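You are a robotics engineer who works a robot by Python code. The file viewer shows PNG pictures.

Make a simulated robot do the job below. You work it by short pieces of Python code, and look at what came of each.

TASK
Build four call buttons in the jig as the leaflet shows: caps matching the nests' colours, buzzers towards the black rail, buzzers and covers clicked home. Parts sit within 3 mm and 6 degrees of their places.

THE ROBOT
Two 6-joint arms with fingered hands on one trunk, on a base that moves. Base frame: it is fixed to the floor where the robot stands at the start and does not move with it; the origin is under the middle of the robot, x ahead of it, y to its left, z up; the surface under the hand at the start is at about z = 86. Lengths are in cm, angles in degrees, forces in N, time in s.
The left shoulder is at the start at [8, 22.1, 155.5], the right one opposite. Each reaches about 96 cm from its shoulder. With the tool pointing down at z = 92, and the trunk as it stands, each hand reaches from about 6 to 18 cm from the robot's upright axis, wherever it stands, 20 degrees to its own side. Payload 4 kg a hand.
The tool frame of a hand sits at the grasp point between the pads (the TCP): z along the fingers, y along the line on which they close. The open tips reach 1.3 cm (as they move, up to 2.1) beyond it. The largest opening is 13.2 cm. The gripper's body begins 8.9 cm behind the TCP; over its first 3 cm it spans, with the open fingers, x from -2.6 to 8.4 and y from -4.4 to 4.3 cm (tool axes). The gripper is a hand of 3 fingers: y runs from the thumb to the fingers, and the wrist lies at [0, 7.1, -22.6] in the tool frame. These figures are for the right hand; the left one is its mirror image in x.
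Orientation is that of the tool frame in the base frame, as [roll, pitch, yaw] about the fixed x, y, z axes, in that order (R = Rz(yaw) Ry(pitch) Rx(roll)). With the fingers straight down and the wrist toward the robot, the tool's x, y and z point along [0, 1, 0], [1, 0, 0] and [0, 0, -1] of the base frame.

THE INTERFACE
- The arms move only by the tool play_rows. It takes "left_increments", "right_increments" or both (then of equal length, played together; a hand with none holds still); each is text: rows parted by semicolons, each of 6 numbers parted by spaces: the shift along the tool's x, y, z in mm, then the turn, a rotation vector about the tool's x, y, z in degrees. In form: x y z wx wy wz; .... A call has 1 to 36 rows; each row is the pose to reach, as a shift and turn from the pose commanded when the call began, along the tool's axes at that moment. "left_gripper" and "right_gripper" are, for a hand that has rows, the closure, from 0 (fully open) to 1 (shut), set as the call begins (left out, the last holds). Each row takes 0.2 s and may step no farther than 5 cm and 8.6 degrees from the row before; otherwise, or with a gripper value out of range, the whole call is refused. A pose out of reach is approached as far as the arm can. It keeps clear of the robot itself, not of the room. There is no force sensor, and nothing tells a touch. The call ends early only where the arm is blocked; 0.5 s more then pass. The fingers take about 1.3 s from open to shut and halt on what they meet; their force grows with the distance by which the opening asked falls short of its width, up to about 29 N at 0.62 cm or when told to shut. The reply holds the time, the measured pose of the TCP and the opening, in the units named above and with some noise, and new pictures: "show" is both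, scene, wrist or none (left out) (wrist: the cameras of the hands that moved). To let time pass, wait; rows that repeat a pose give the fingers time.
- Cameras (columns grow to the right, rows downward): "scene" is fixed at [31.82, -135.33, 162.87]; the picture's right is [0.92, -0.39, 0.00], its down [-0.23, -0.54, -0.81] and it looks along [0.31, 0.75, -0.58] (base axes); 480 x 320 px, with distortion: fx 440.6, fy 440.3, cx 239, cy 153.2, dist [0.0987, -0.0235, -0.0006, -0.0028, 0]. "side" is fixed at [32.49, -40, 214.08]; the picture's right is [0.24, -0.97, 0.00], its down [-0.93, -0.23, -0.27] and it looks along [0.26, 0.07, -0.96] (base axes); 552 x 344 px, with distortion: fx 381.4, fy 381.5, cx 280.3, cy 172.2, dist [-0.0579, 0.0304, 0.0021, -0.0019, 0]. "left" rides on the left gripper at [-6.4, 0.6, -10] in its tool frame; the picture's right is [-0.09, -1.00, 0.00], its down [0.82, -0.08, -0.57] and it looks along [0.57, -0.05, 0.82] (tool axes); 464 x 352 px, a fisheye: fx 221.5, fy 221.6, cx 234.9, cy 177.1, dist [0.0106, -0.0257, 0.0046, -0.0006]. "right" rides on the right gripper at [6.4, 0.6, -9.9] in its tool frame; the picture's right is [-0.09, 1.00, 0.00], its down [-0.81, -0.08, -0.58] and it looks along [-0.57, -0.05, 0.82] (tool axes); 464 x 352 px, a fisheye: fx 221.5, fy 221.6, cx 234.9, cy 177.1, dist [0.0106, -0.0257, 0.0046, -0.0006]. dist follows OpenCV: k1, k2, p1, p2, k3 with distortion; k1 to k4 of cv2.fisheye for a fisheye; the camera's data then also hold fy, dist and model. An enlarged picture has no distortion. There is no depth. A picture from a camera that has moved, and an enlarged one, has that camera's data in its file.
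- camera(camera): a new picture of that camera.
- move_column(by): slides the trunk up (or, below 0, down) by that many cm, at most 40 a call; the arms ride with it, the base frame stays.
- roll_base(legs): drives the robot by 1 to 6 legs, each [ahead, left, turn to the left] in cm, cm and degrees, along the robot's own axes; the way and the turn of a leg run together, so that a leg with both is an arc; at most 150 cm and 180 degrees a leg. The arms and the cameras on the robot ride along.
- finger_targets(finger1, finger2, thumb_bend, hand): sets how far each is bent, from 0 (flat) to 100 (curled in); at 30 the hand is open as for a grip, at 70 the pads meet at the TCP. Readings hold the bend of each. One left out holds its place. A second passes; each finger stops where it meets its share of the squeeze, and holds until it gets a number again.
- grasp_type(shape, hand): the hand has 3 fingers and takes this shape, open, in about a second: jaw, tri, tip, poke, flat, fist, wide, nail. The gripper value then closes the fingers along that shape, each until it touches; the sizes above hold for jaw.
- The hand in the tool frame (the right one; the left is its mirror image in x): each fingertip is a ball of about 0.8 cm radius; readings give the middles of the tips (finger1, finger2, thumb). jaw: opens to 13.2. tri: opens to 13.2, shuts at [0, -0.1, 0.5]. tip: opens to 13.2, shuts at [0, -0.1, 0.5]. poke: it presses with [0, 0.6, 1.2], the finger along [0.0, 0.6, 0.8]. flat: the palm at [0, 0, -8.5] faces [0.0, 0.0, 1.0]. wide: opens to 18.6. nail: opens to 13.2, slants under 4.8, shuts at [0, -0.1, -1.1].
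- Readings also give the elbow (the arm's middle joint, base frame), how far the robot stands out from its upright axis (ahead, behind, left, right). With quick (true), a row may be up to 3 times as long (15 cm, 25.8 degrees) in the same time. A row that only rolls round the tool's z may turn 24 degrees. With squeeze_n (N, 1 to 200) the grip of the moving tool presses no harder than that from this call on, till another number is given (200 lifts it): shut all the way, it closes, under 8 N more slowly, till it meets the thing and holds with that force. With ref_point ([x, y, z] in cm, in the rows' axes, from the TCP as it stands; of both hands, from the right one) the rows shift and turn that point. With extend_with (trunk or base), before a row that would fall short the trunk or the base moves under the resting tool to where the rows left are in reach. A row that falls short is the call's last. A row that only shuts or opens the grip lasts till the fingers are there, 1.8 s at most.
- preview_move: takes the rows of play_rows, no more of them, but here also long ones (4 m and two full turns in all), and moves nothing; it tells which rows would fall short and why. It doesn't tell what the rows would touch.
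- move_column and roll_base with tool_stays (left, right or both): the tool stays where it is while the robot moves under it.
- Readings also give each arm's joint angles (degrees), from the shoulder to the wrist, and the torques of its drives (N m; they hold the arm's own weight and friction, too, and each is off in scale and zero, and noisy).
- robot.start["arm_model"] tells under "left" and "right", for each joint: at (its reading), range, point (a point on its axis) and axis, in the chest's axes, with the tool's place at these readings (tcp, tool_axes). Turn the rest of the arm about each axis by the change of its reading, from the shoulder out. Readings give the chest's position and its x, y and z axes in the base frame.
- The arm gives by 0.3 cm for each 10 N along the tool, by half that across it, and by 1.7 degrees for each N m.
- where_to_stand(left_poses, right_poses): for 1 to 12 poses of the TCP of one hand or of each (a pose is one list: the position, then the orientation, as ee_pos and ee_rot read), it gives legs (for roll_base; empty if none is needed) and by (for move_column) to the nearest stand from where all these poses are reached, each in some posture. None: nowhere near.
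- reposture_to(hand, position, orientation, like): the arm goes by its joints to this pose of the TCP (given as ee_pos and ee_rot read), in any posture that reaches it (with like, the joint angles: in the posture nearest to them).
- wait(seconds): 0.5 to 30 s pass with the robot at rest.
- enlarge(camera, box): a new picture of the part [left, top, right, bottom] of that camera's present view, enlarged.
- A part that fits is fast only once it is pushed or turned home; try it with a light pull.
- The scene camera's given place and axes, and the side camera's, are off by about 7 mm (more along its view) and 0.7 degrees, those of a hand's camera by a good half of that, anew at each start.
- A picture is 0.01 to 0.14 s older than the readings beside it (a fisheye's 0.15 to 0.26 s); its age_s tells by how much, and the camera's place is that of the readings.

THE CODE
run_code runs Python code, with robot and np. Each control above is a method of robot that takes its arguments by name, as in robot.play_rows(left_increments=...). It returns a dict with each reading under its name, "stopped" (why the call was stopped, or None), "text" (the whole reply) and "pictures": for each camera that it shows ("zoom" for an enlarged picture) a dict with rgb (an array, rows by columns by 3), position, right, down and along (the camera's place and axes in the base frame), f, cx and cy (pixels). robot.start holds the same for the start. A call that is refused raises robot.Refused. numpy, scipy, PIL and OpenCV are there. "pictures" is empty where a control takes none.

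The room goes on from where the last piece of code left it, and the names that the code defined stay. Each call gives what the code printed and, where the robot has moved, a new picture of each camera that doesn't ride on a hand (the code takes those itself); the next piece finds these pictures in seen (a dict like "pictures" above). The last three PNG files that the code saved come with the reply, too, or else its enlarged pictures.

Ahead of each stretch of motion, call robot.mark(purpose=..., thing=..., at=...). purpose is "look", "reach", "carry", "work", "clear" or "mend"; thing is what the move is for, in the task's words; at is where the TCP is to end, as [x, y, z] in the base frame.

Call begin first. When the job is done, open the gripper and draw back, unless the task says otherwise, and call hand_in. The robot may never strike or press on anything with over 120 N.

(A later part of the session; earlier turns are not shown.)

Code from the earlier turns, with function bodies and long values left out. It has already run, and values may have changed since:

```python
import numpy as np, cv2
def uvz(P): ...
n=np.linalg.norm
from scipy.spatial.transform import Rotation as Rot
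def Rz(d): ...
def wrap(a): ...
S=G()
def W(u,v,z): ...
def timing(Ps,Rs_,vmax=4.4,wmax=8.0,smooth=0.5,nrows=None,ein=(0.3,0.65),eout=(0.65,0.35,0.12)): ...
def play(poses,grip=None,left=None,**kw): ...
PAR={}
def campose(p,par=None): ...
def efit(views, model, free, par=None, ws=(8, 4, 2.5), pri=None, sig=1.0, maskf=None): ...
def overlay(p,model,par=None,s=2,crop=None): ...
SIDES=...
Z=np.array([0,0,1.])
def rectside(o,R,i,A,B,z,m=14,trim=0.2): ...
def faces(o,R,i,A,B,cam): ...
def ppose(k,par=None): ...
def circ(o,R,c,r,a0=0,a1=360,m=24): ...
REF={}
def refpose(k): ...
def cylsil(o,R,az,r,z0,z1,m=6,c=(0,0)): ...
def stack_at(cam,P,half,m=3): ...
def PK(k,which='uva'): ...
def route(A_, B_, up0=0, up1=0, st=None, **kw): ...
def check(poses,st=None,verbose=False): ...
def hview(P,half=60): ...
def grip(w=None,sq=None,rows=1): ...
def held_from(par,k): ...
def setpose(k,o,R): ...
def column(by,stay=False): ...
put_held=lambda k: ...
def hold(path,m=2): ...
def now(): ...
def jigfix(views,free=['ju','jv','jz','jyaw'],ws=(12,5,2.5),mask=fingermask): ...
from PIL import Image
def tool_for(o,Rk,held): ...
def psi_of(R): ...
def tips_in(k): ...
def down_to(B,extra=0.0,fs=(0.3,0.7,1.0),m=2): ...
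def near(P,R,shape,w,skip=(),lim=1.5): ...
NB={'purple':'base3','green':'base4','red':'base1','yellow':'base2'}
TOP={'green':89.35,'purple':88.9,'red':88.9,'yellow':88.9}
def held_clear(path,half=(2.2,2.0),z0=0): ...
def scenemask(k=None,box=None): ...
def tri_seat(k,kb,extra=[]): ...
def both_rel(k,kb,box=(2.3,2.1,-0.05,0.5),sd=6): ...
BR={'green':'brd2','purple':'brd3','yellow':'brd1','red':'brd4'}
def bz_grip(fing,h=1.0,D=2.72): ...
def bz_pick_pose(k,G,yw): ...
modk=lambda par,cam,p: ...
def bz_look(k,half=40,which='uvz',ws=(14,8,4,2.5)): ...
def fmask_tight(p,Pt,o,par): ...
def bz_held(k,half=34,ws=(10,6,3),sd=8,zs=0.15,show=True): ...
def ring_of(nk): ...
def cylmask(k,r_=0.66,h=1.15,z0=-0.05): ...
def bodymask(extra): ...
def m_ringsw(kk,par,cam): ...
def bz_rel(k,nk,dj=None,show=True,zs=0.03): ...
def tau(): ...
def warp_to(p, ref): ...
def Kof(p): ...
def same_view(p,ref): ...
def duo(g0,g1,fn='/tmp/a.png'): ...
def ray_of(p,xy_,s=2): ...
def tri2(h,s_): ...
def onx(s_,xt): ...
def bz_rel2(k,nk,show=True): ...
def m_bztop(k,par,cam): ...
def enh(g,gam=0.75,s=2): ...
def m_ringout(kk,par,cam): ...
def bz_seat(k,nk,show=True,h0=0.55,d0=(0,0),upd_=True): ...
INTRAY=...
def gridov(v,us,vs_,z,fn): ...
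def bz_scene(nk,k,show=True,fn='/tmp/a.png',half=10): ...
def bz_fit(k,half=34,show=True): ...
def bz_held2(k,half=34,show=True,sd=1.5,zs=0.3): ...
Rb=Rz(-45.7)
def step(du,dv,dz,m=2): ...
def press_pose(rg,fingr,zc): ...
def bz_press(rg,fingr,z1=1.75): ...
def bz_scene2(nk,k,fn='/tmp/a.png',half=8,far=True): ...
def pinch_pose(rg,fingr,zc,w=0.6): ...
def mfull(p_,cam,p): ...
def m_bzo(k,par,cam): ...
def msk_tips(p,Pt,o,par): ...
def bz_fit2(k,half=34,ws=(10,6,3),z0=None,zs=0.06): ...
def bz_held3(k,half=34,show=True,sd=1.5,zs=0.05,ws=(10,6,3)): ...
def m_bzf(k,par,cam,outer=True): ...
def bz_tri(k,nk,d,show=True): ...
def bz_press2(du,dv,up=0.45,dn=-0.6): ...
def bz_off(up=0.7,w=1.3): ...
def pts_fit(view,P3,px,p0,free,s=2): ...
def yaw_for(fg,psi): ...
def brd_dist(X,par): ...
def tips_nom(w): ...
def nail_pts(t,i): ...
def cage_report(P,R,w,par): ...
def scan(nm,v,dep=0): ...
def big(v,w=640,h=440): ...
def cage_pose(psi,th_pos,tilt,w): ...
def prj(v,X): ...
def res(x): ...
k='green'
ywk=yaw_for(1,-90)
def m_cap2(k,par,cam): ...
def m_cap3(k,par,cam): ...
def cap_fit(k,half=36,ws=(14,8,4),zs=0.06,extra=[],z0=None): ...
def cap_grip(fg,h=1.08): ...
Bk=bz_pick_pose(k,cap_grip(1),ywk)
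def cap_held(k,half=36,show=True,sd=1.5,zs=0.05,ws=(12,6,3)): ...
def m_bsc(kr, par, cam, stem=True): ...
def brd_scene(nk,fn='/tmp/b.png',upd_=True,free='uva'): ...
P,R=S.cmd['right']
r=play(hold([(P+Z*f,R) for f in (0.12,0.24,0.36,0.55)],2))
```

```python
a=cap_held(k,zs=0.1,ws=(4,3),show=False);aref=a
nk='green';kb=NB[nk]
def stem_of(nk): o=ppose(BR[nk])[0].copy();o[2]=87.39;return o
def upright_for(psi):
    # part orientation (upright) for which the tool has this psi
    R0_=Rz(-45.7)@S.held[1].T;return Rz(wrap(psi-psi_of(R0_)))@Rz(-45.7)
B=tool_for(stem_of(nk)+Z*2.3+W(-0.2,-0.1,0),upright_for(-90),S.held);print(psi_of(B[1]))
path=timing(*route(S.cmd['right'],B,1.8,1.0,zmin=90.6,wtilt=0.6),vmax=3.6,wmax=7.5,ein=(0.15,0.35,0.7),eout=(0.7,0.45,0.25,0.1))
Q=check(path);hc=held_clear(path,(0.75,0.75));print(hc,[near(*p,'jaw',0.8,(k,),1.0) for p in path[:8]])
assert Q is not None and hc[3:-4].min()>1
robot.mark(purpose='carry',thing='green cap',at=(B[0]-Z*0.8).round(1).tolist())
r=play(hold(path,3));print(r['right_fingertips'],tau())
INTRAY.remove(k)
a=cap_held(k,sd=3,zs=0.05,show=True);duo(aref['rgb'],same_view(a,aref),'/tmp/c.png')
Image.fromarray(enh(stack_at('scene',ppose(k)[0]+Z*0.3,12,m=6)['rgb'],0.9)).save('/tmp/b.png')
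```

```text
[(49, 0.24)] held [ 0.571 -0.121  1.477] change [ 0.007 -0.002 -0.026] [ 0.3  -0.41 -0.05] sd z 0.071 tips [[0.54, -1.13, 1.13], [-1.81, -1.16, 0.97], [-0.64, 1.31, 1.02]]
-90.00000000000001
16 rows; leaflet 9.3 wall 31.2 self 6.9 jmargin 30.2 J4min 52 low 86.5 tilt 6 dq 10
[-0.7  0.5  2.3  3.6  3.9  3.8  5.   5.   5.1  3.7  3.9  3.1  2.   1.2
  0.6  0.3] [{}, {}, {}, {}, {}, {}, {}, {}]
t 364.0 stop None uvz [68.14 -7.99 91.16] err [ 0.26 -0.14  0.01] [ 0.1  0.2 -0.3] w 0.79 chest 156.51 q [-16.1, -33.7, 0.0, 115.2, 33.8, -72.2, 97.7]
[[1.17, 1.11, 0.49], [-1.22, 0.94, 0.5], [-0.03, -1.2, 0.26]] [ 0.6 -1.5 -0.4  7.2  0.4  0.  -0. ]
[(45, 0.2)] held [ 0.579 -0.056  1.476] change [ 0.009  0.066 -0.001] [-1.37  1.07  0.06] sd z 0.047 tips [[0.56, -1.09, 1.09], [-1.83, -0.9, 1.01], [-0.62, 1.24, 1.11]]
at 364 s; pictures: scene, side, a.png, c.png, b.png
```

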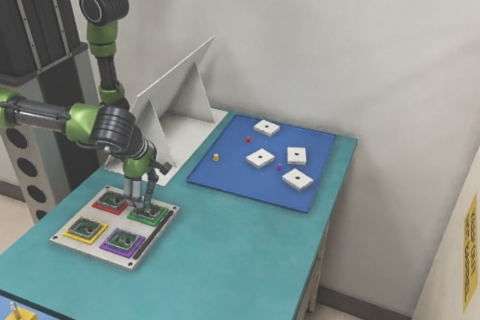

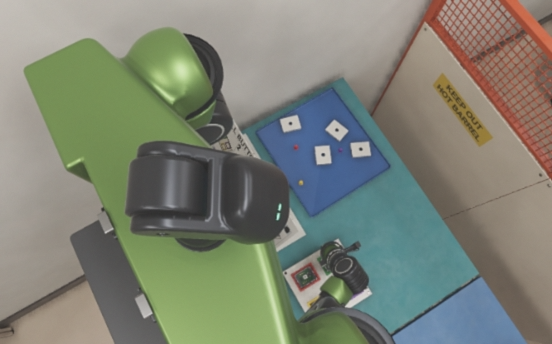

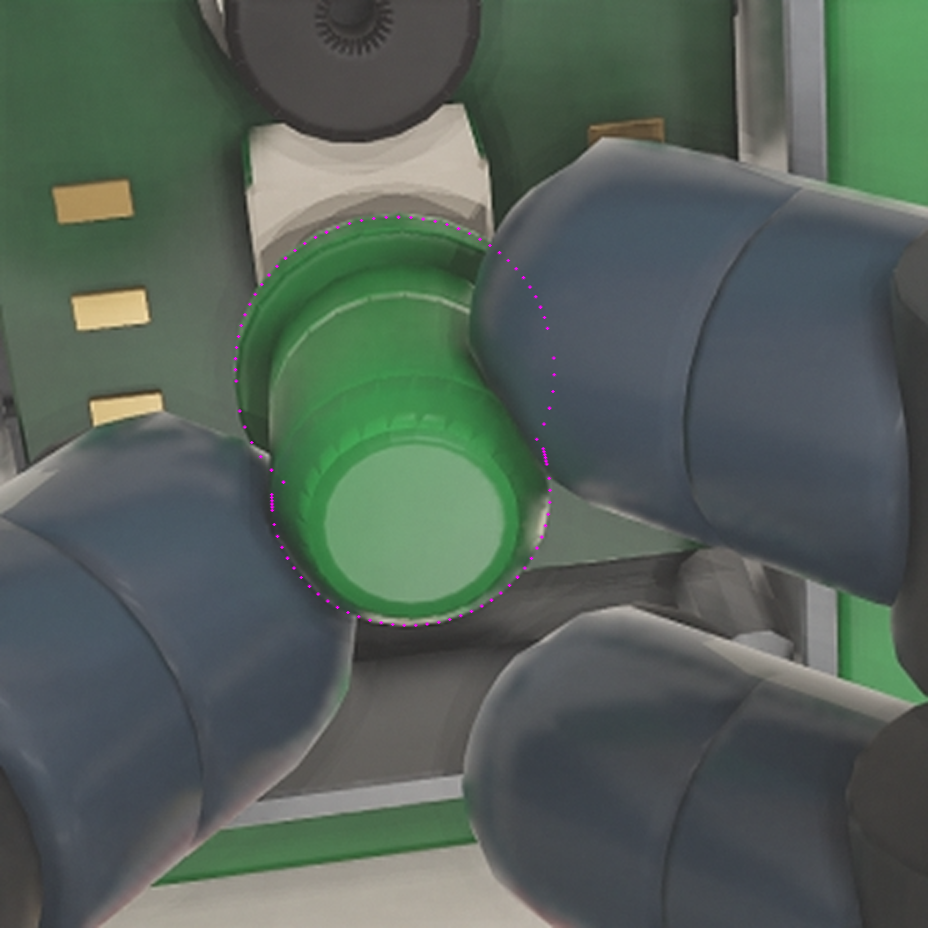

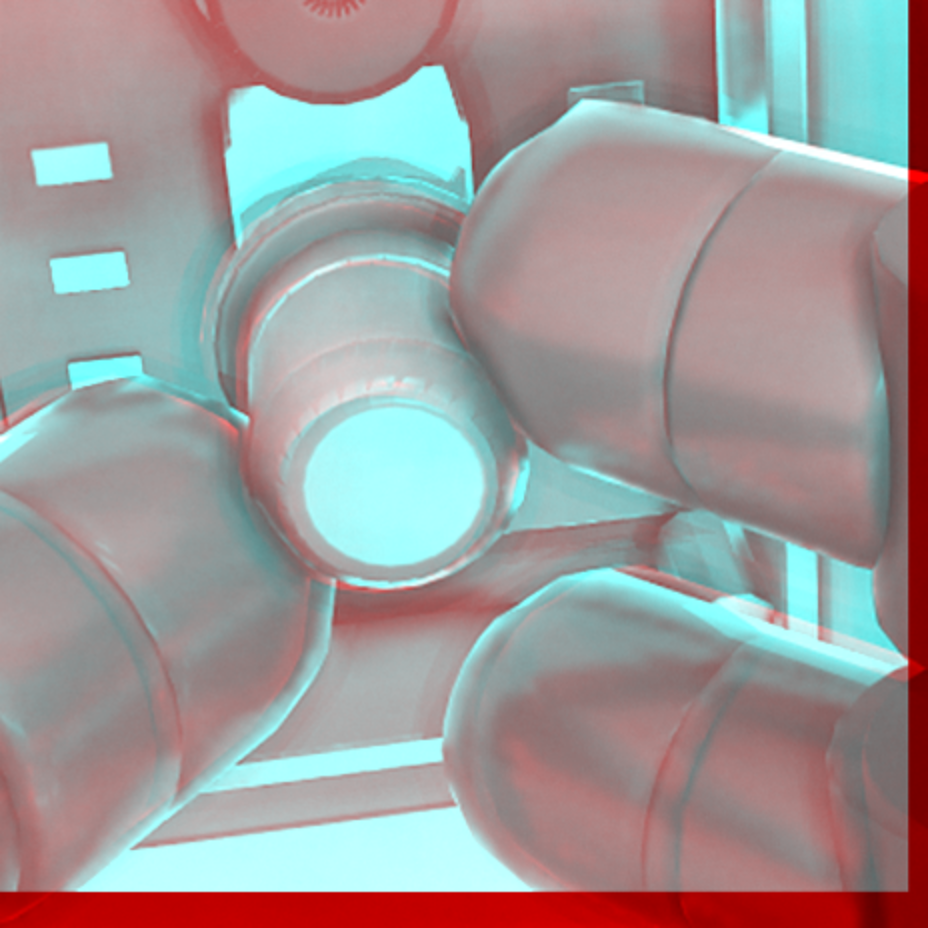

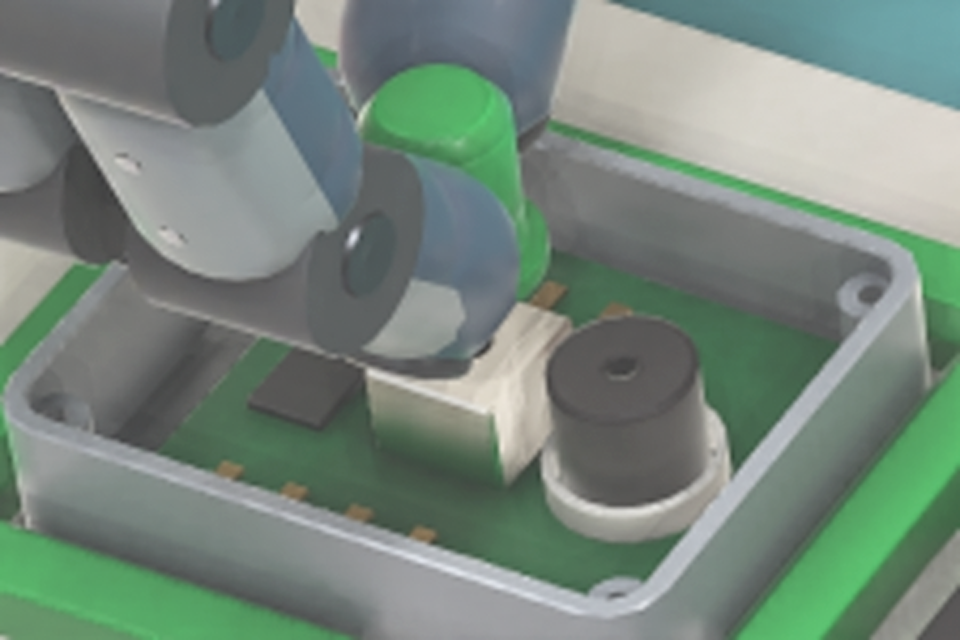

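```python
def occl_hand(p,Pt,cam,par=None,pad=0.08):
    P,R=now();P=P-S.dj;ok=np.ones(len(Pt),bool);d=Pt-cam;L=n(d,axis=1);d=d/L[:,None]
    for i,t in enumerate(S.r['right_fingertips']):
        sg=1 if i<2 else -1;s=np.radians((52,52,38)[i]);d1=np.array(t)+2.2*np.array([0,sg*np.sin(s),-np.cos(s)]);d2=d1+[0,sg*1.6,-3.1]
        Xs=[(x,(0.85,0.85,0.92)[i]) for x in np.linspace(t,d1,8)]+[(x,1.05) for x in np.linspace(d1,d2,8)]+[(x,1.2) for x in np.linspace(d2,[t[0],sg*4,-10],8)]+[(d1+[e,0,0],0.95) for e in(-.4,.4)]
        for X,rr in Xs:
            c=P+R@X;tt=np.clip(d@(c-cam),0,L+0.2);ok&=n(cam+d*tt[:,None]-c,axis=1)>rr+pad
    return ok
def occl_cyl(o,Rk,r_,z0,z1):
    def f(Pt,cam):
        q=(Pt-o)@Rk;c=(cam-o)@Rk;ok=np.ones(len(Pt),bool)
        for z in np.linspace(z0,z1,10):
            t=(z-q[:,2])/(c[2]-q[:,2]);X=q+(c-q)*t[:,None];ok&=~((t>0.001)&(n(X[:,:2],axis=1)<r_))
        return ok
    return f
def m_bh(kr,par,cam):
    o,R=ppose(kr,par);o0,R0_=refpose(kr);e=R0_.T@(cam-o0)-[1.46,0,0];az=np.degrees(np.arctan2(e[1],e[0]))
    E=[circ(o,R,(1.46,0,1.31),0.6,az+92,az+268,40)]
    P,T=circ(o,R,(1.46,0,par['pt']),par['ro'],az-80,az+80,30);E.append((P,T,'grey',5,-np.cross(T,Z)))
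    for i in range(4):
        nn=R0_@SIDES[i][0];f=faces(o0,R0_,i,0.57,0.57,cam)
        if f<0: E.append((*rectside(o,R,i,par['sw'],par['sw'],par['sh'],12,0.05),'rgb',6))
        elif abs(SIDES[i][0][0]-1)>0.5 and f>1: E.append((*rectside(o,R,i,par['sw'],par['sw'],par['pt'],12,0.05),'rgb',4))
    return E
def cap_rel(k,nk,show=True,refit=True):
    kr=BR[nk];kb=NB[nk]
    if refit: cap_held(k,sd=2,zs=0.03,show=False)
    put_held(k);o,Rk=ppose(k);S.dj=np.zeros(3)
    oc=[occl_cyl(o,Rk,0.82,-0.02,0.2),occl_cyl(o,Rk,0.67,0,1.65)]
    mk=lambda p,Pt,cam,par:occl_hand(p,Pt,cam)&oc[0](Pt,cam)&oc[1](Pt,cam)
    aw=hview(ppose(kb)[0]+Z*1.2,115);pj=jigfix([aw],['ju','jv','jz'],mask=mk);dj=W(*[pj['j'+x]-PAR['j'+x] for x in 'uvz'])
    az=hview(ppose(kr)[0]+Z*1.3+W(0.6,0,0)+dj,45);P0_=dict(PAR)
    for x in 'uvz':P0_[kr+'_'+x]+=pj['j'+x]-PAR['j'+x]
    mh=lambda p_,cam,p:m_bh(kr,p_,cam)
    REF[kr]=ppose(kr,P0_);pb,_=efit([az],mh,PK(kr,'uv'),par=P0_,ws=(14,8,4,3),maskf=mk)
    print('board (hand)',[round(pb[kr+'_'+x]-P0_[kr+'_'+x],3) for x in 'uv'],efit.info)
    if show: Image.fromarray(overlay(az,lambda p_,cam,p:mh(p_,cam,p)+m_cap3(k,p_,cam),pb,2)).save('/tmp/a.png')
    REF.pop(kr);st=ppose(kr,pb)[0]-Z*0.36;d=Rb.T@(o-st);c=campose(az)[0];ray=(o-c)/n(o-c)
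    print('hand only',d.round(3),'tilt',np.round([np.degrees(np.arcsin((Rb.T@Rk)[0,2])),np.degrees(np.arcsin((Rb.T@Rk)[1,2]))],1))
    vs=stack_at('scene',ppose(kr)[0]+Z*1.7+W(0.4,0,0),11,m=10);S.dj=st-stem_of(nk)
    oc2=[occl_cyl(o-S.dj,Rk,0.85,-0.02,0.2),occl_cyl(o-S.dj,Rk,0.7,0,1.65)];ms=lambda p_,cam,p:m_bsc(kr,p_,cam,False)
    REF[kr]=ppose(kr);ps,_=efit([vs],ms,PK(kr,'uv'),ws=(10,6,4),maskf=lambda p,Pt,cam,par:occl_hand(p,Pt,cam,pad=0.15)&oc2[0](Pt,cam)&oc2[1](Pt,cam))
    print('board (scene)',[round(ps[kr+'_'+x]-PAR[kr+'_'+x],3) for x in 'uv'],efit.info)
    o0=ppose(kr,ps)[0]-Z*0.36+Rb@d;ps.update(dep=0.,lat=0.,kf=0.76,kr=0.595,kh=1.635);sc_=campose(vs)[0]-o0;lat=np.cross(ray,sc_);lat/=n(lat);keep={x:PAR[x] for x in PAR if x.startswith(k+'_')}
    setpose(k,o0,Rk);REF[k]=ppose(k);ps.update({x:PAR[x] for x in keep})
    def mc(par,cam,p):
        sh=ray*par['dep']+lat*par['lat'];return [(e[0]+sh,*e[1:]) for e in m_cap3(k,par,cam)]
    p2,_=efit([vs],mc,['dep','lat'],par=ps,ws=(12,7,4),maskf=lambda p,Pt,cam,par:occl_hand(p,Pt,cam,pad=0.05),pri={'lat':(0,0.05)})
    d2=d+Rb.T@(ray*p2['dep']+0.5*lat*p2['lat']);print('depth',round(p2['dep'],3),'lat',round(p2['lat'],3),efit.info,'OFFSET',d2.round(3),'tau',tau())
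    if show: Image.fromarray(overlay(dict(vs,rgb=enh(vs['rgb'],0.85,1)),lambda p_,cam,p:ms(p_,cam,p)+mc(p_,cam,p),p2,2)).save('/tmp/b.png')
    REF.pop(kr);REF.pop(k);PAR.update(keep);S.brd=(ps[kr+'_u'],ps[kr+'_v']);return d2
d=cap_rel(k,nk)
```

```text
[(36, 0.27)] held [ 0.584 -0.057  1.476] change [ 0.004 -0.001 -0.   ] [ 0.01 -0.06 -0.01] sd z 0.029 tips [[0.55, -1.09, 1.09], [-1.84, -0.9, 1.01], [-0.63, 1.24, 1.11]]
jig shift {'ju': -0.152, 'jv': -0.167, 'jz': -0.068} [(150, 0.13)]
board (hand) [np.float64(-0.04), np.float64(0.002)] [(53, 0.41)]
hand only [-0.006 -0.006  2.36 ] tilt [-0.6  1.5]
board (scene) [np.float64(0.01), np.float64(-0.003)] [(51, 0.21)]
depth 0.073 lat -0.018 [(31, 0.45)] OFFSET [-0.028 -0.006  2.29 ] tau [ 0.6 -1.5 -0.4  7.2  0.4  0.  -0. ]
at 364 s; pictures: a.png, b.png
```

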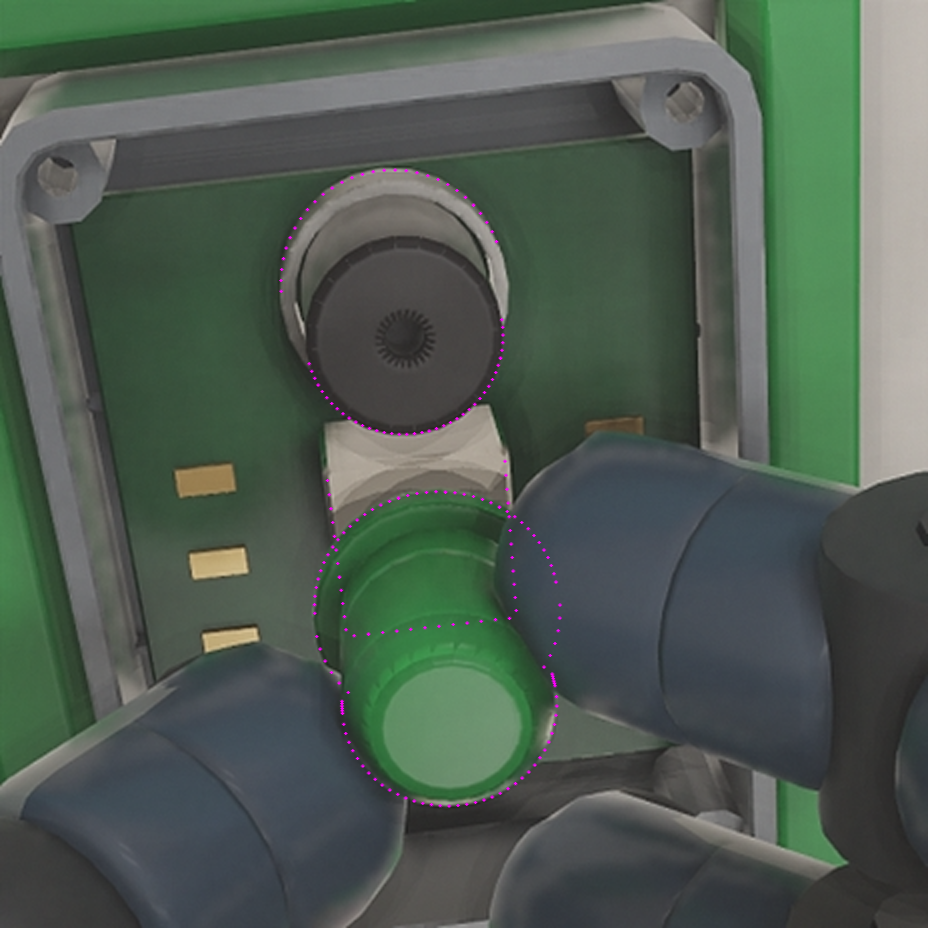

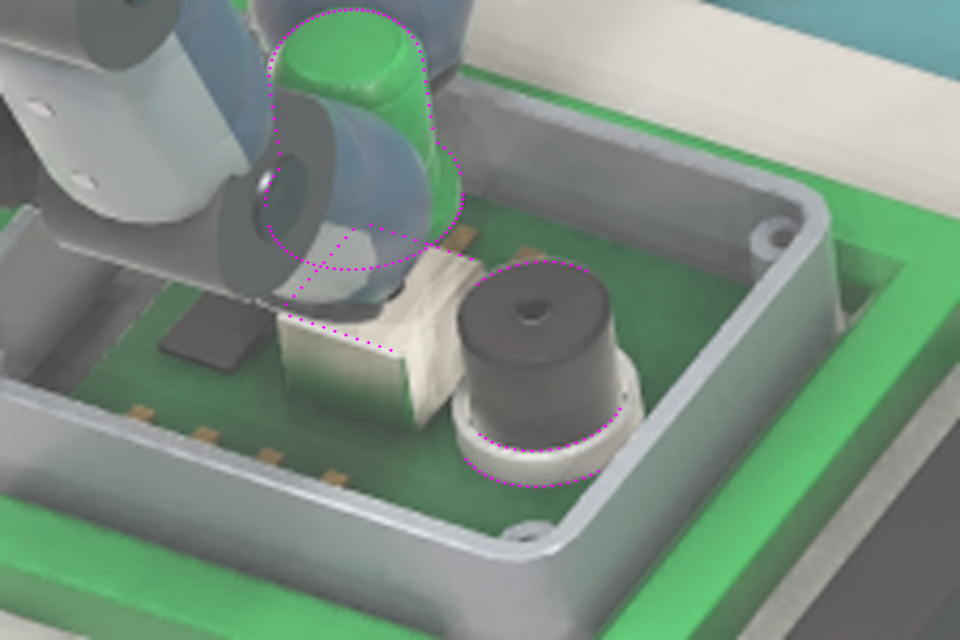

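```python
S.st=(*S.st[:3],S.r['chest position'][2])
r=column(-0.7);d=cap_rel(k,nk)
```

```text
t 365.0 stop None uvz [68.05 -8.   90.51] err [ 0.19 -0.08  0.06] [ 0.1  0.1 -0.3] w 0.79 chest 155.8 q [-16.1, -33.7, 0.0, 115.1, 33.9, -72.1, 97.6]
[(41, 0.31)] held [ 0.576 -0.058  1.477] change [-0.007 -0.002  0.001] [ 0.91 -1.6  -0.13] sd z 0.029 tips [[0.53, -1.08, 1.12], [-1.86, -0.89, 0.97], [-0.65, 1.26, 1.07]]
jig shift {'ju': -0.162, 'jv': -0.121, 'jz': -0.091} [(156, 0.29)]
board (hand) [np.float64(-0.053), np.float64(-0.007)] [(47, 0.33)]
hand only [ 0.01  -0.043  1.682] tilt [1.  0.6]
board (scene) [np.float64(0.011), np.float64(-0.003)] [(46, 0.16)]
depth 0.014 lat 0.025 [(33, 0.38)] OFFSET [-0.006 -0.047  1.675] tau [ 0.2 -1.9 -0.5  6.7  0.4  0.1  0. ]
at 365 s; pictures: scene, side, a.png, b.png
```

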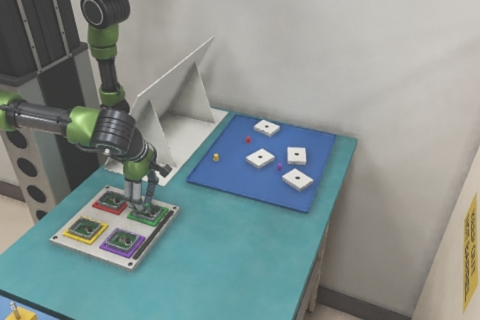

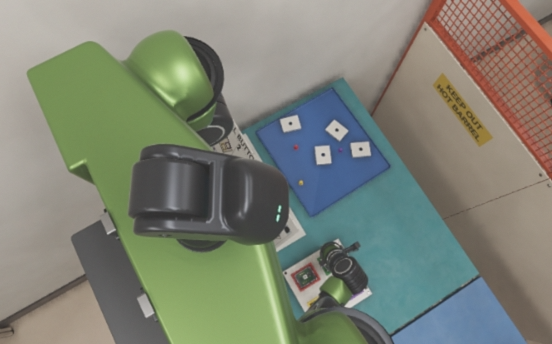

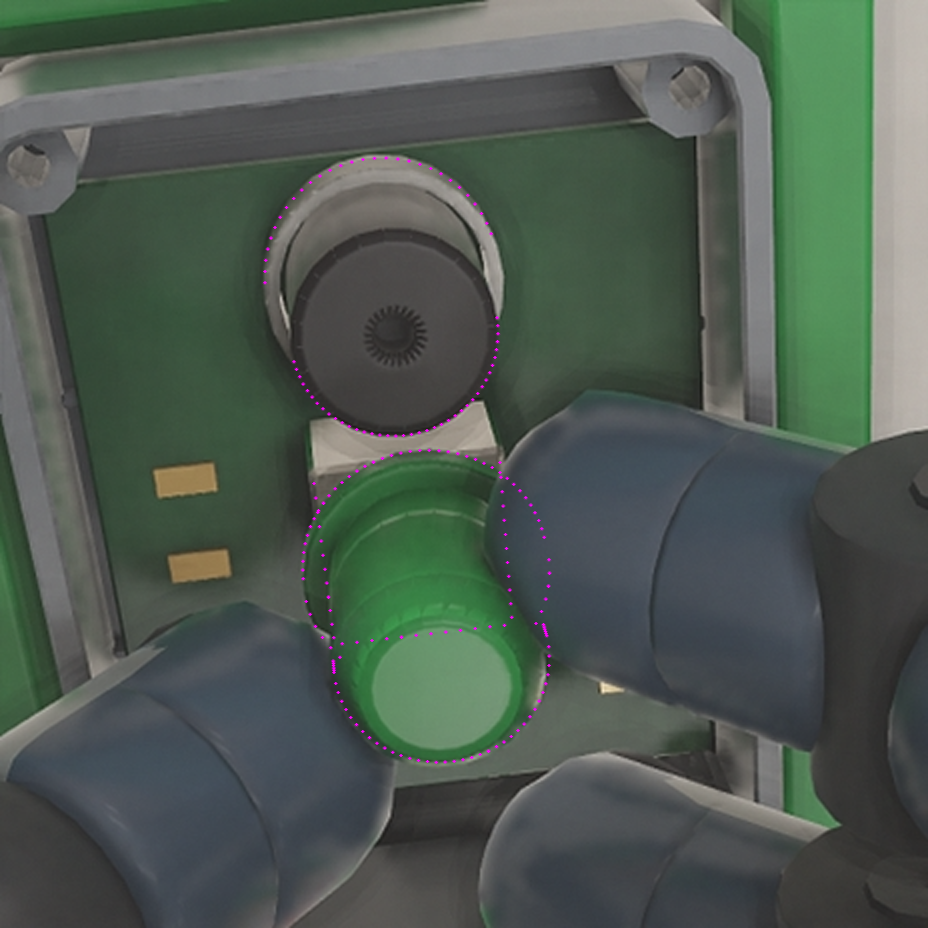

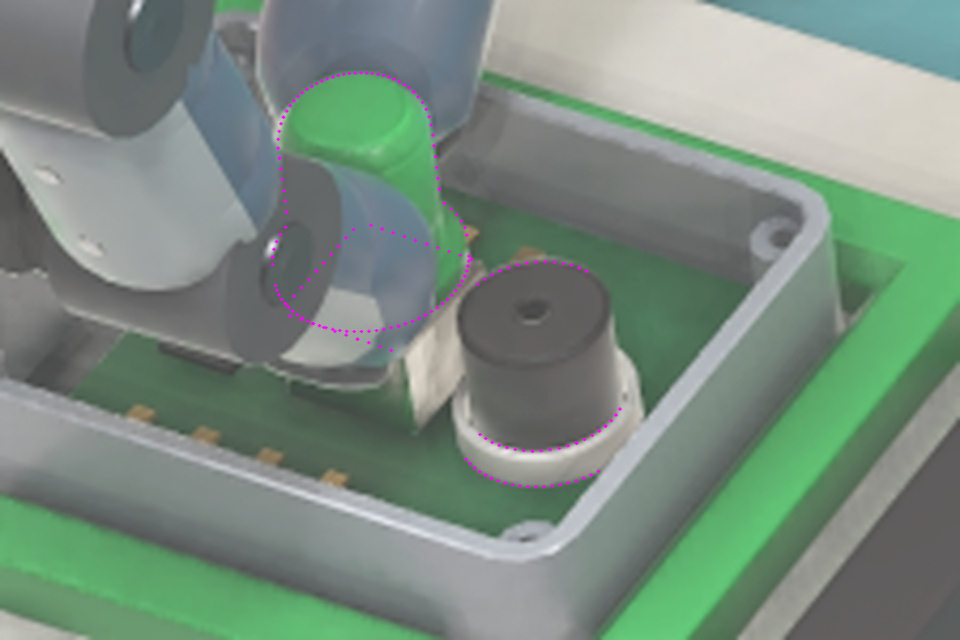

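```python
r=column(-0.35);d=cap_rel(k,nk)
```

```text
t 365.6 stop None uvz [67.94 -7.98 90.3 ] err [0.13 0.01 0.2 ] [ 0.1  0.1 -0.3] w 0.8 chest 155.48 q [-16.3, -33.7, 0.0, 115.2, 33.8, -72.1, 97.8]
[(43, 0.29)] held [ 0.582 -0.063  1.474] change [ 0.006 -0.005 -0.004] [0.08 0.08 0.02] sd z 0.029 tips [[0.46, -1.15, 1.08], [-1.86, -0.89, 0.97], [-0.7, 1.2, 1.04]]
jig shift {'ju': -0.138, 'jv': -0.121, 'jz': -0.388} [(152, 0.14)]
board (hand) [np.float64(-0.054), np.float64(0.002)] [(47, 0.45)]
hand only [-0.006 -0.043  1.633] tilt [0.9 0.4]
board (scene) [np.float64(0.01), np.float64(-0.001)] [(48, 0.21)]
depth 0.155 lat -0.094 [(30, 0.24)] OFFSET [-0.027 -0.036  1.472] tau [ 0.1 -1.8 -0.3  6.8  0.4  0.2  0. ]
at 366 s; pictures: scene, side, a.png, b.png
```

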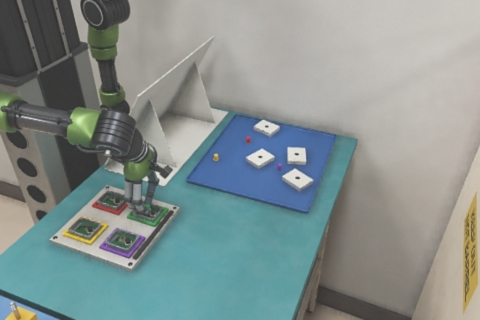

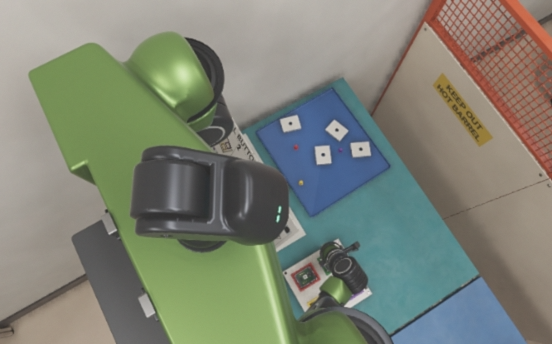

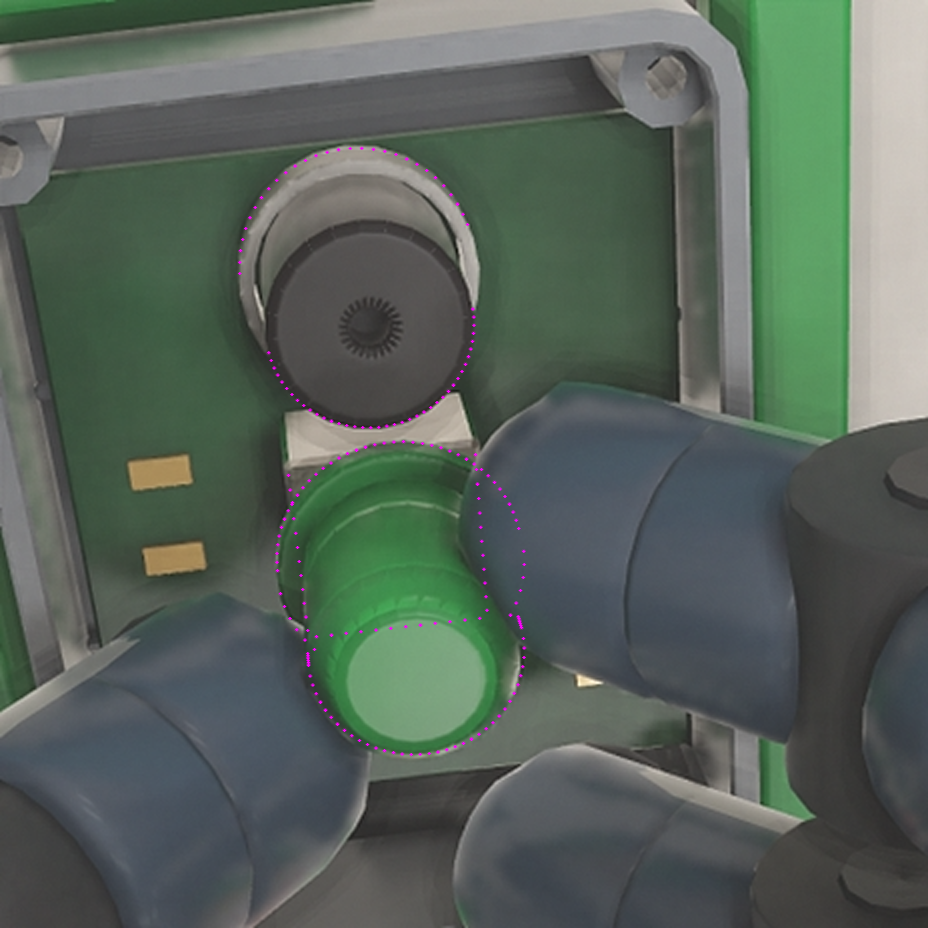

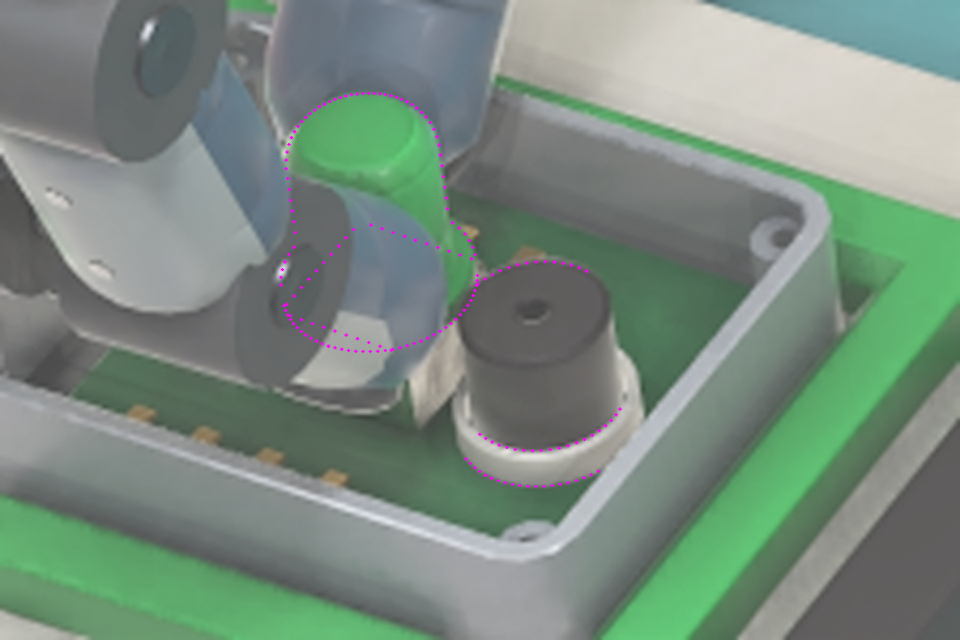

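```python
robot.mark(purpose='work',thing='green cap',at=(S.cmd['right'][0]-Z*0.25).round(1).tolist())
r=step(0,0,-0.25,m=2);d=cap_rel(k,nk)
```

```text
t 366.3 stop None uvz [68.12 -7.77 90.07] err [0.4  0.03 0.22] [ 0.1  0.1 -0.3] w 0.8 chest 155.48 q [-16.4, -33.6, 0.0, 114.7, 33.9, -71.6, 97.6]
[(31, 0.34)] held [ 0.478 -0.096  1.469] change [-0.105 -0.032 -0.005] [ 2.13 -2.25 -0.13] sd z 0.029 tips [[0.6, -1.03, 1.2], [-1.79, -0.89, 0.94], [-0.63, 1.2, 0.98]]
jig shift {'ju': -0.125, 'jv': -0.175, 'jz': -0.199} [(153, 0.15)]
board (hand) [np.float64(-0.059), np.float64(0.004)] [(40, 0.51)]
hand only [-0.116  0.04   1.193] tilt [ 3.  -1.7]
board (scene) [np.float64(0.007), np.float64(-0.002)] [(49, 0.21)]
depth -0.257 lat 0.053 [(42, 0.33)] OFFSET [-0.033  0.04   1.438] tau [ 0.4 -1.9 -0.4  6.4  0.4  0.1 -0. ]
at 366 s; pictures: scene, side, a.png, b.png
```

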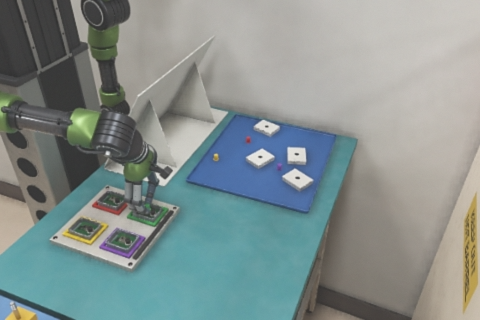

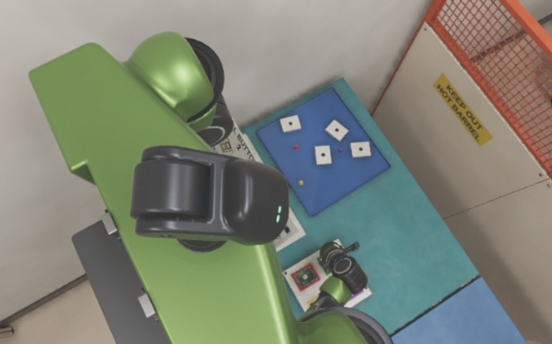

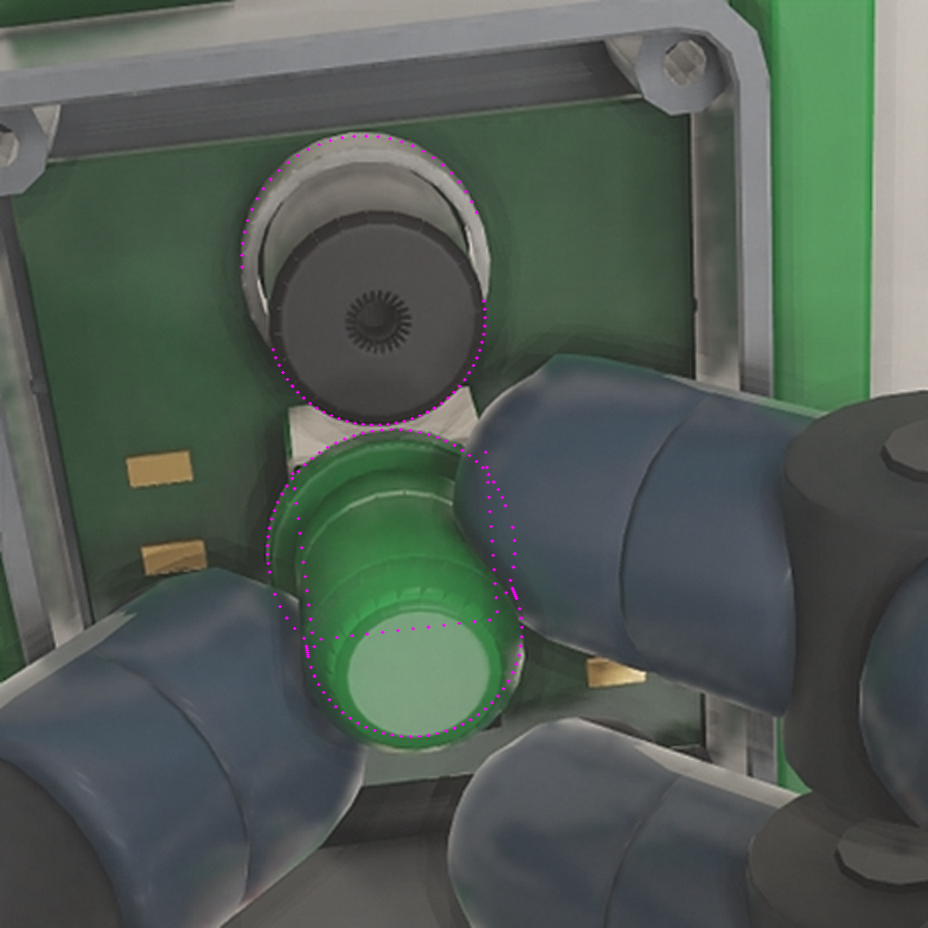

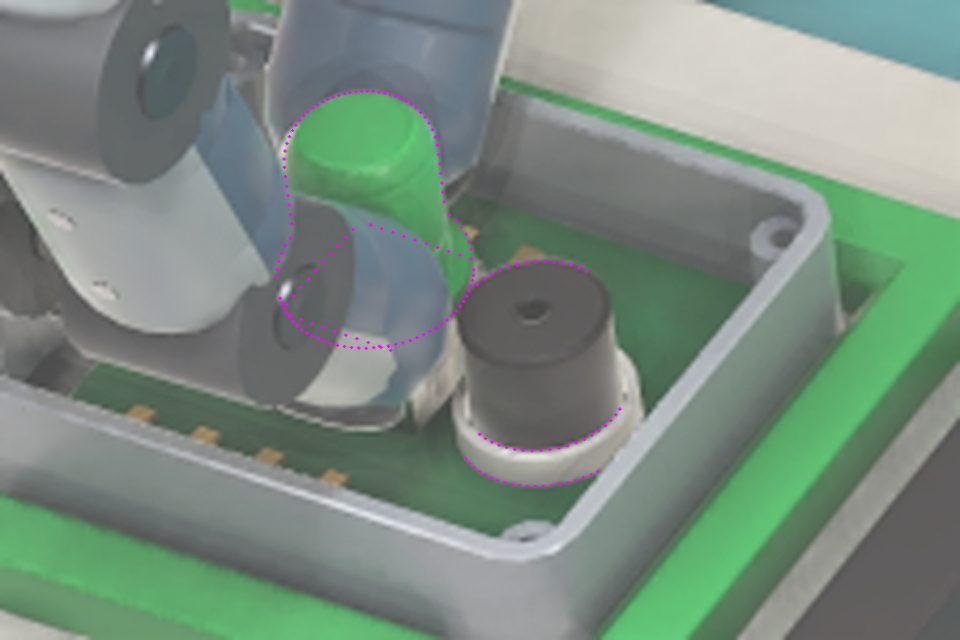

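```python
robot.mark(purpose='clear',thing='green cap',at=(S.cmd['right'][0]+Z*2.8).round(1).tolist())
r=grip(w=1.4,rows=2)
S.st=(*S.st[:3],S.r['chest position'][2]);r=column(158.3-S.st[3]);S.st=(*S.st[:3],S.r['chest position'][2])
def cap_check(k,nk,fn='/tmp/b.png'):
    kr=BR[nk];vs=stack_at('scene',ppose(kr)[0]+Z*1.6+W(0.4,0,0),11,m=10);S.dj=np.zeros(3)
    setpose(k,stem_of(nk)+Z*1.42,Rb);o,Rk=ppose(k);oc2=[occl_cyl(o,Rk,0.85,-0.02,0.2),occl_cyl(o,Rk,0.7,0,1.65)];ms=lambda p_,cam,p:m_bsc(kr,p_,cam,False)
    REF[kr]=ppose(kr);ps,_=efit([vs],ms,PK(kr,'uv'),ws=(14,8,4),maskf=lambda p,Pt,cam,par:occl_hand(p,Pt,cam,pad=0.15)&oc2[0](Pt,cam)&oc2[1](Pt,cam))
    print('board',[round(ps[kr+'_'+x]-PAR[kr+'_'+x],3) for x in 'uv'],efit.info);PAR.update(ps);setpose(k,stem_of(nk)+Z*1.42,Rb);REF[k]=ppose(k)
    ps=dict(PAR,kf=0.76,kr=0.595,kh=1.635);mc=lambda p_,cam,p:m_cap3(k,p_,cam);mk=lambda p,Pt,cam,par:occl_hand(p,Pt,cam,pad=0.1)
    p2,_=efit([vs],mc,PK(k,'z'),par=ps,ws=(12,7,4),maskf=mk);print('cap bottom',round(p2[k+'_z']-87.39,3),efit.info)
    Image.fromarray(overlay(dict(vs,rgb=enh(vs['rgb'],0.85,1)),lambda p_,cam,p:ms(p_,cam,p)+mc(p_,cam,p),p2,2)).save(fn);REF.pop(k);REF.pop(kr)
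cap_check(k,nk);TOP[nk]=90.5
Image.fromarray(enh(hview(ppose(k)[0]+Z*0.5,45)['rgb'],0.9)).save('/tmp/a.png')
```

```text
t 367.4 stop None uvz [68.1  -7.79 90.03] err [0.38 0.03 0.18] [ 0.1  0.2 -0.2] w 1.43 chest 155.48 q [-16.3, -33.6, 0.0, 114.6, 33.9, -71.6, 97.6]
tips [[1.13, 1.38, 0.47], [-1.16, 1.35, 0.6], [0.0, -1.5, 0.28]]
t 368.4 stop None uvz [68.01 -7.9  92.72] err [0.23 0.02 0.05] [ 0.   0.2 -0.3] w 1.4 chest 158.13 q [-16.2, -33.6, 0.0, 114.7, 33.9, -71.7, 97.5]
board [np.float64(0.005), np.float64(0.031)] [(47, 0.13)]
cap bottom 1.467 [(53, 0.9)]
at 368 s; pictures: scene, side, b.png, a.png
```

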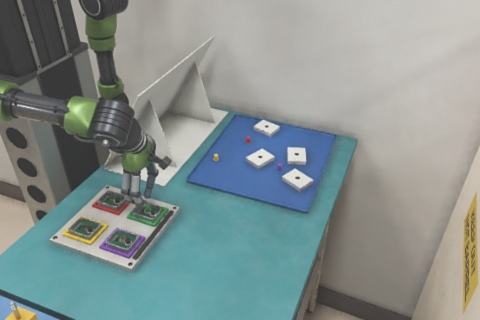

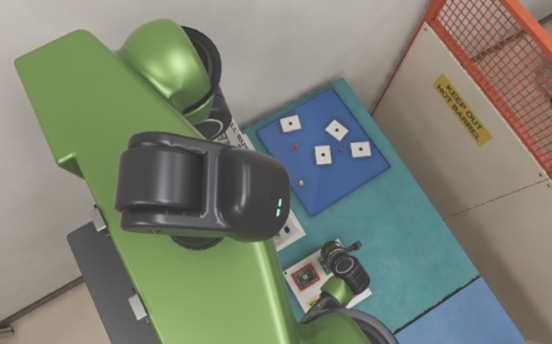

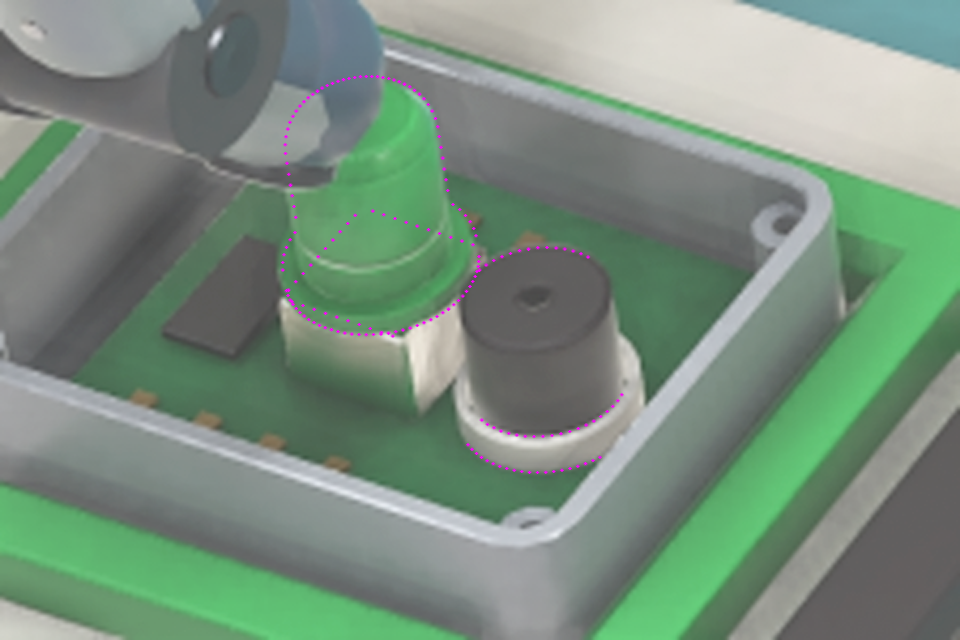

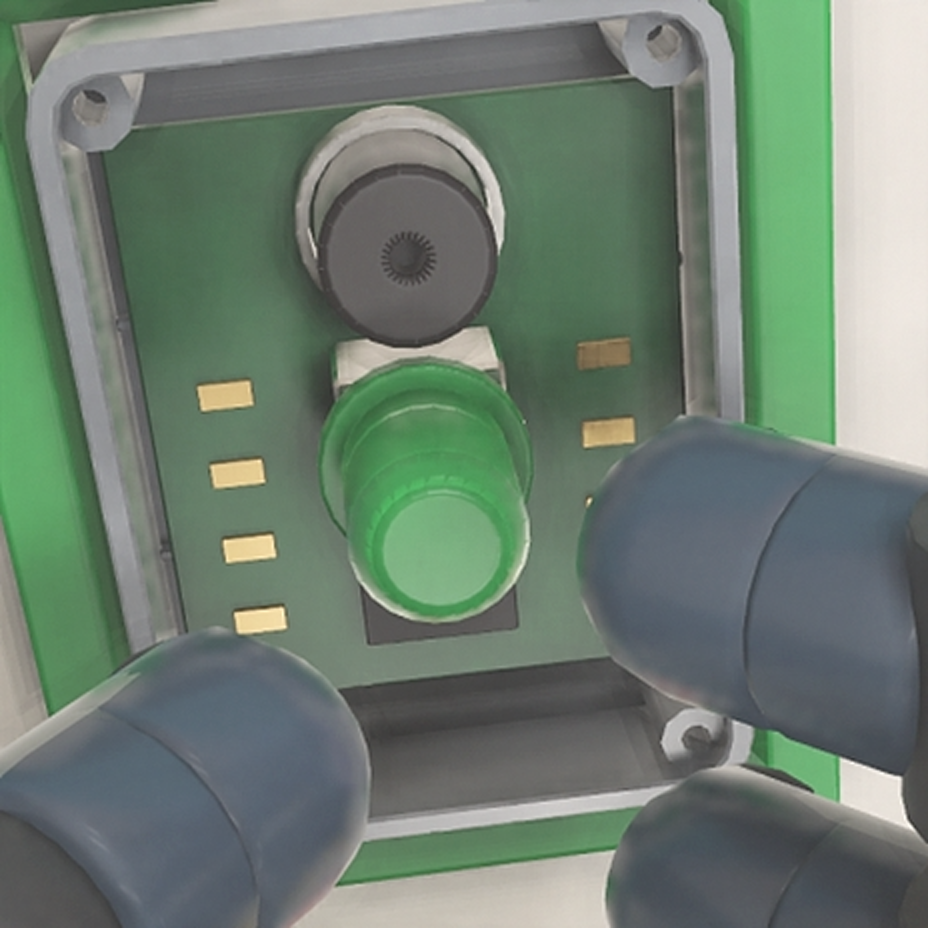

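```python
import inspect
print({k:round(v,2) for k,v in PAR.items() if k.split('_')[0] in ('red','yellow','purple','green')})
print(INTRAY,TOP,S.st, uvz(S.cmd['right'][0]))
```

```text
{'red_u': np.float64(78.68), 'red_v': np.float64(31.91), 'red_z': 86.45, 'red_a': 0, 'red_rx': 0.0, 'red_ry': 0.0, 'yellow_u': np.float64(73.51), 'yellow_v': np.float64(19.92), 'yellow_z': 86.45, 'yellow_a': 0, 'yellow_rx': 0.0, 'yellow_ry': 0.0, 'purple_u': np.float64(91.67), 'purple_v': np.float64(22.93), 'purple_z': 86.45, 'purple_a': 45.7, 'purple_rx': 0.0, 'purple_ry': 0.0, 'green_u': np.float64(68.69), 'green_v': np.float64(-7.98), 'green_z': np.float64(88.81), 'green_a': np.float64(0.0), 'green_rx': np.float64(0.0), 'green_ry': np.float64(0.0)}
['red', 'yellow', 'purple', 'cov1', 'cov2', 'cov3', 'cov4'] {'green': 90.5, 'purple': 89.35, 'red': 89.35, 'yellow': 89.35} (np.float64(34.60793363199885), np.float64(-28.14787466757494), np.float64(-45.6384313572705), 158.13) [67.85317244 -8.08141832 92.66750099]
at 368 s; pictures: none, as the robot has not moved
```

```python
r1=robot.camera(camera='scene');r2=robot.camera(camera='side')
Image.fromarray(r1['pictures']['scene']['rgb']).resize((960,640),Image.LANCZOS).save('/tmp/a.png')
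Image.fromarray(r2['pictures']['side']['rgb']).resize((1104,688),Image.LANCZOS).save('/tmp/b.png')
k='red';G=cap_grip(1);print(G[0],PAR['red_u'],PAR['red_v'])
cur=S.cmd['right']
for psi in (-90,-80,-65):
    Bk=bz_pick_pose(k,G,yaw_for(1,psi));H=(Bk[0]+Z*1.8,Bk[1])
    path=timing(*route(cur,H,1.2,0.8,zmin=90.8),vmax=4.2,wmax=7.5,ein=(0.25,0.6),eout=(0.7,0.4,0.15))
    print(psi,uvz(Bk[0]).round(2),psi_of(Bk[1]));check(path);check([Bk]);print(near(*Bk,'jaw',1.4,skip=(k,)))
```

```text
[ 0.58074671 -0.03916414  1.53411792] 78.6774442262686 31.910622611739637
-90 [78.07 31.93 87.97] -90.19750836964504
14 rows; leaflet 2.1 wall 10.5 self 7.9 jmargin 31.5 J4min 54 low 87.3 tilt 6 dq 8
1 rows; leaflet 2.2 wall 10.5 self 14.7 jmargin 39.3 J4min 48 low 85.5 tilt 2 dq 0
{}
-80 [78.08 31.82 87.97] -80.19750836964504
14 rows; leaflet 2.7 wall 10.7 self 7.8 jmargin 31.6 J4min 52 low 87.3 tilt 6 dq 8
1 rows; leaflet 2.9 wall 10.7 self 15.0 jmargin 44.3 J4min 46 low 85.5 tilt 2 dq 0
{}
-65 [78.12 31.67 87.97] -65.19750836964505
14 rows; leaflet 3.8 wall 11.2 self 7.8 jmargin 31.6 J4min 49 low 87.3 tilt 6 dq 9
1 rows; leaflet 4.2 wall 11.2 self 15.6 jmargin 39.7 J4min 42 low 85.5 tilt 2 dq 0
{}
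at 368 s; pictures: a.png, b.png
```

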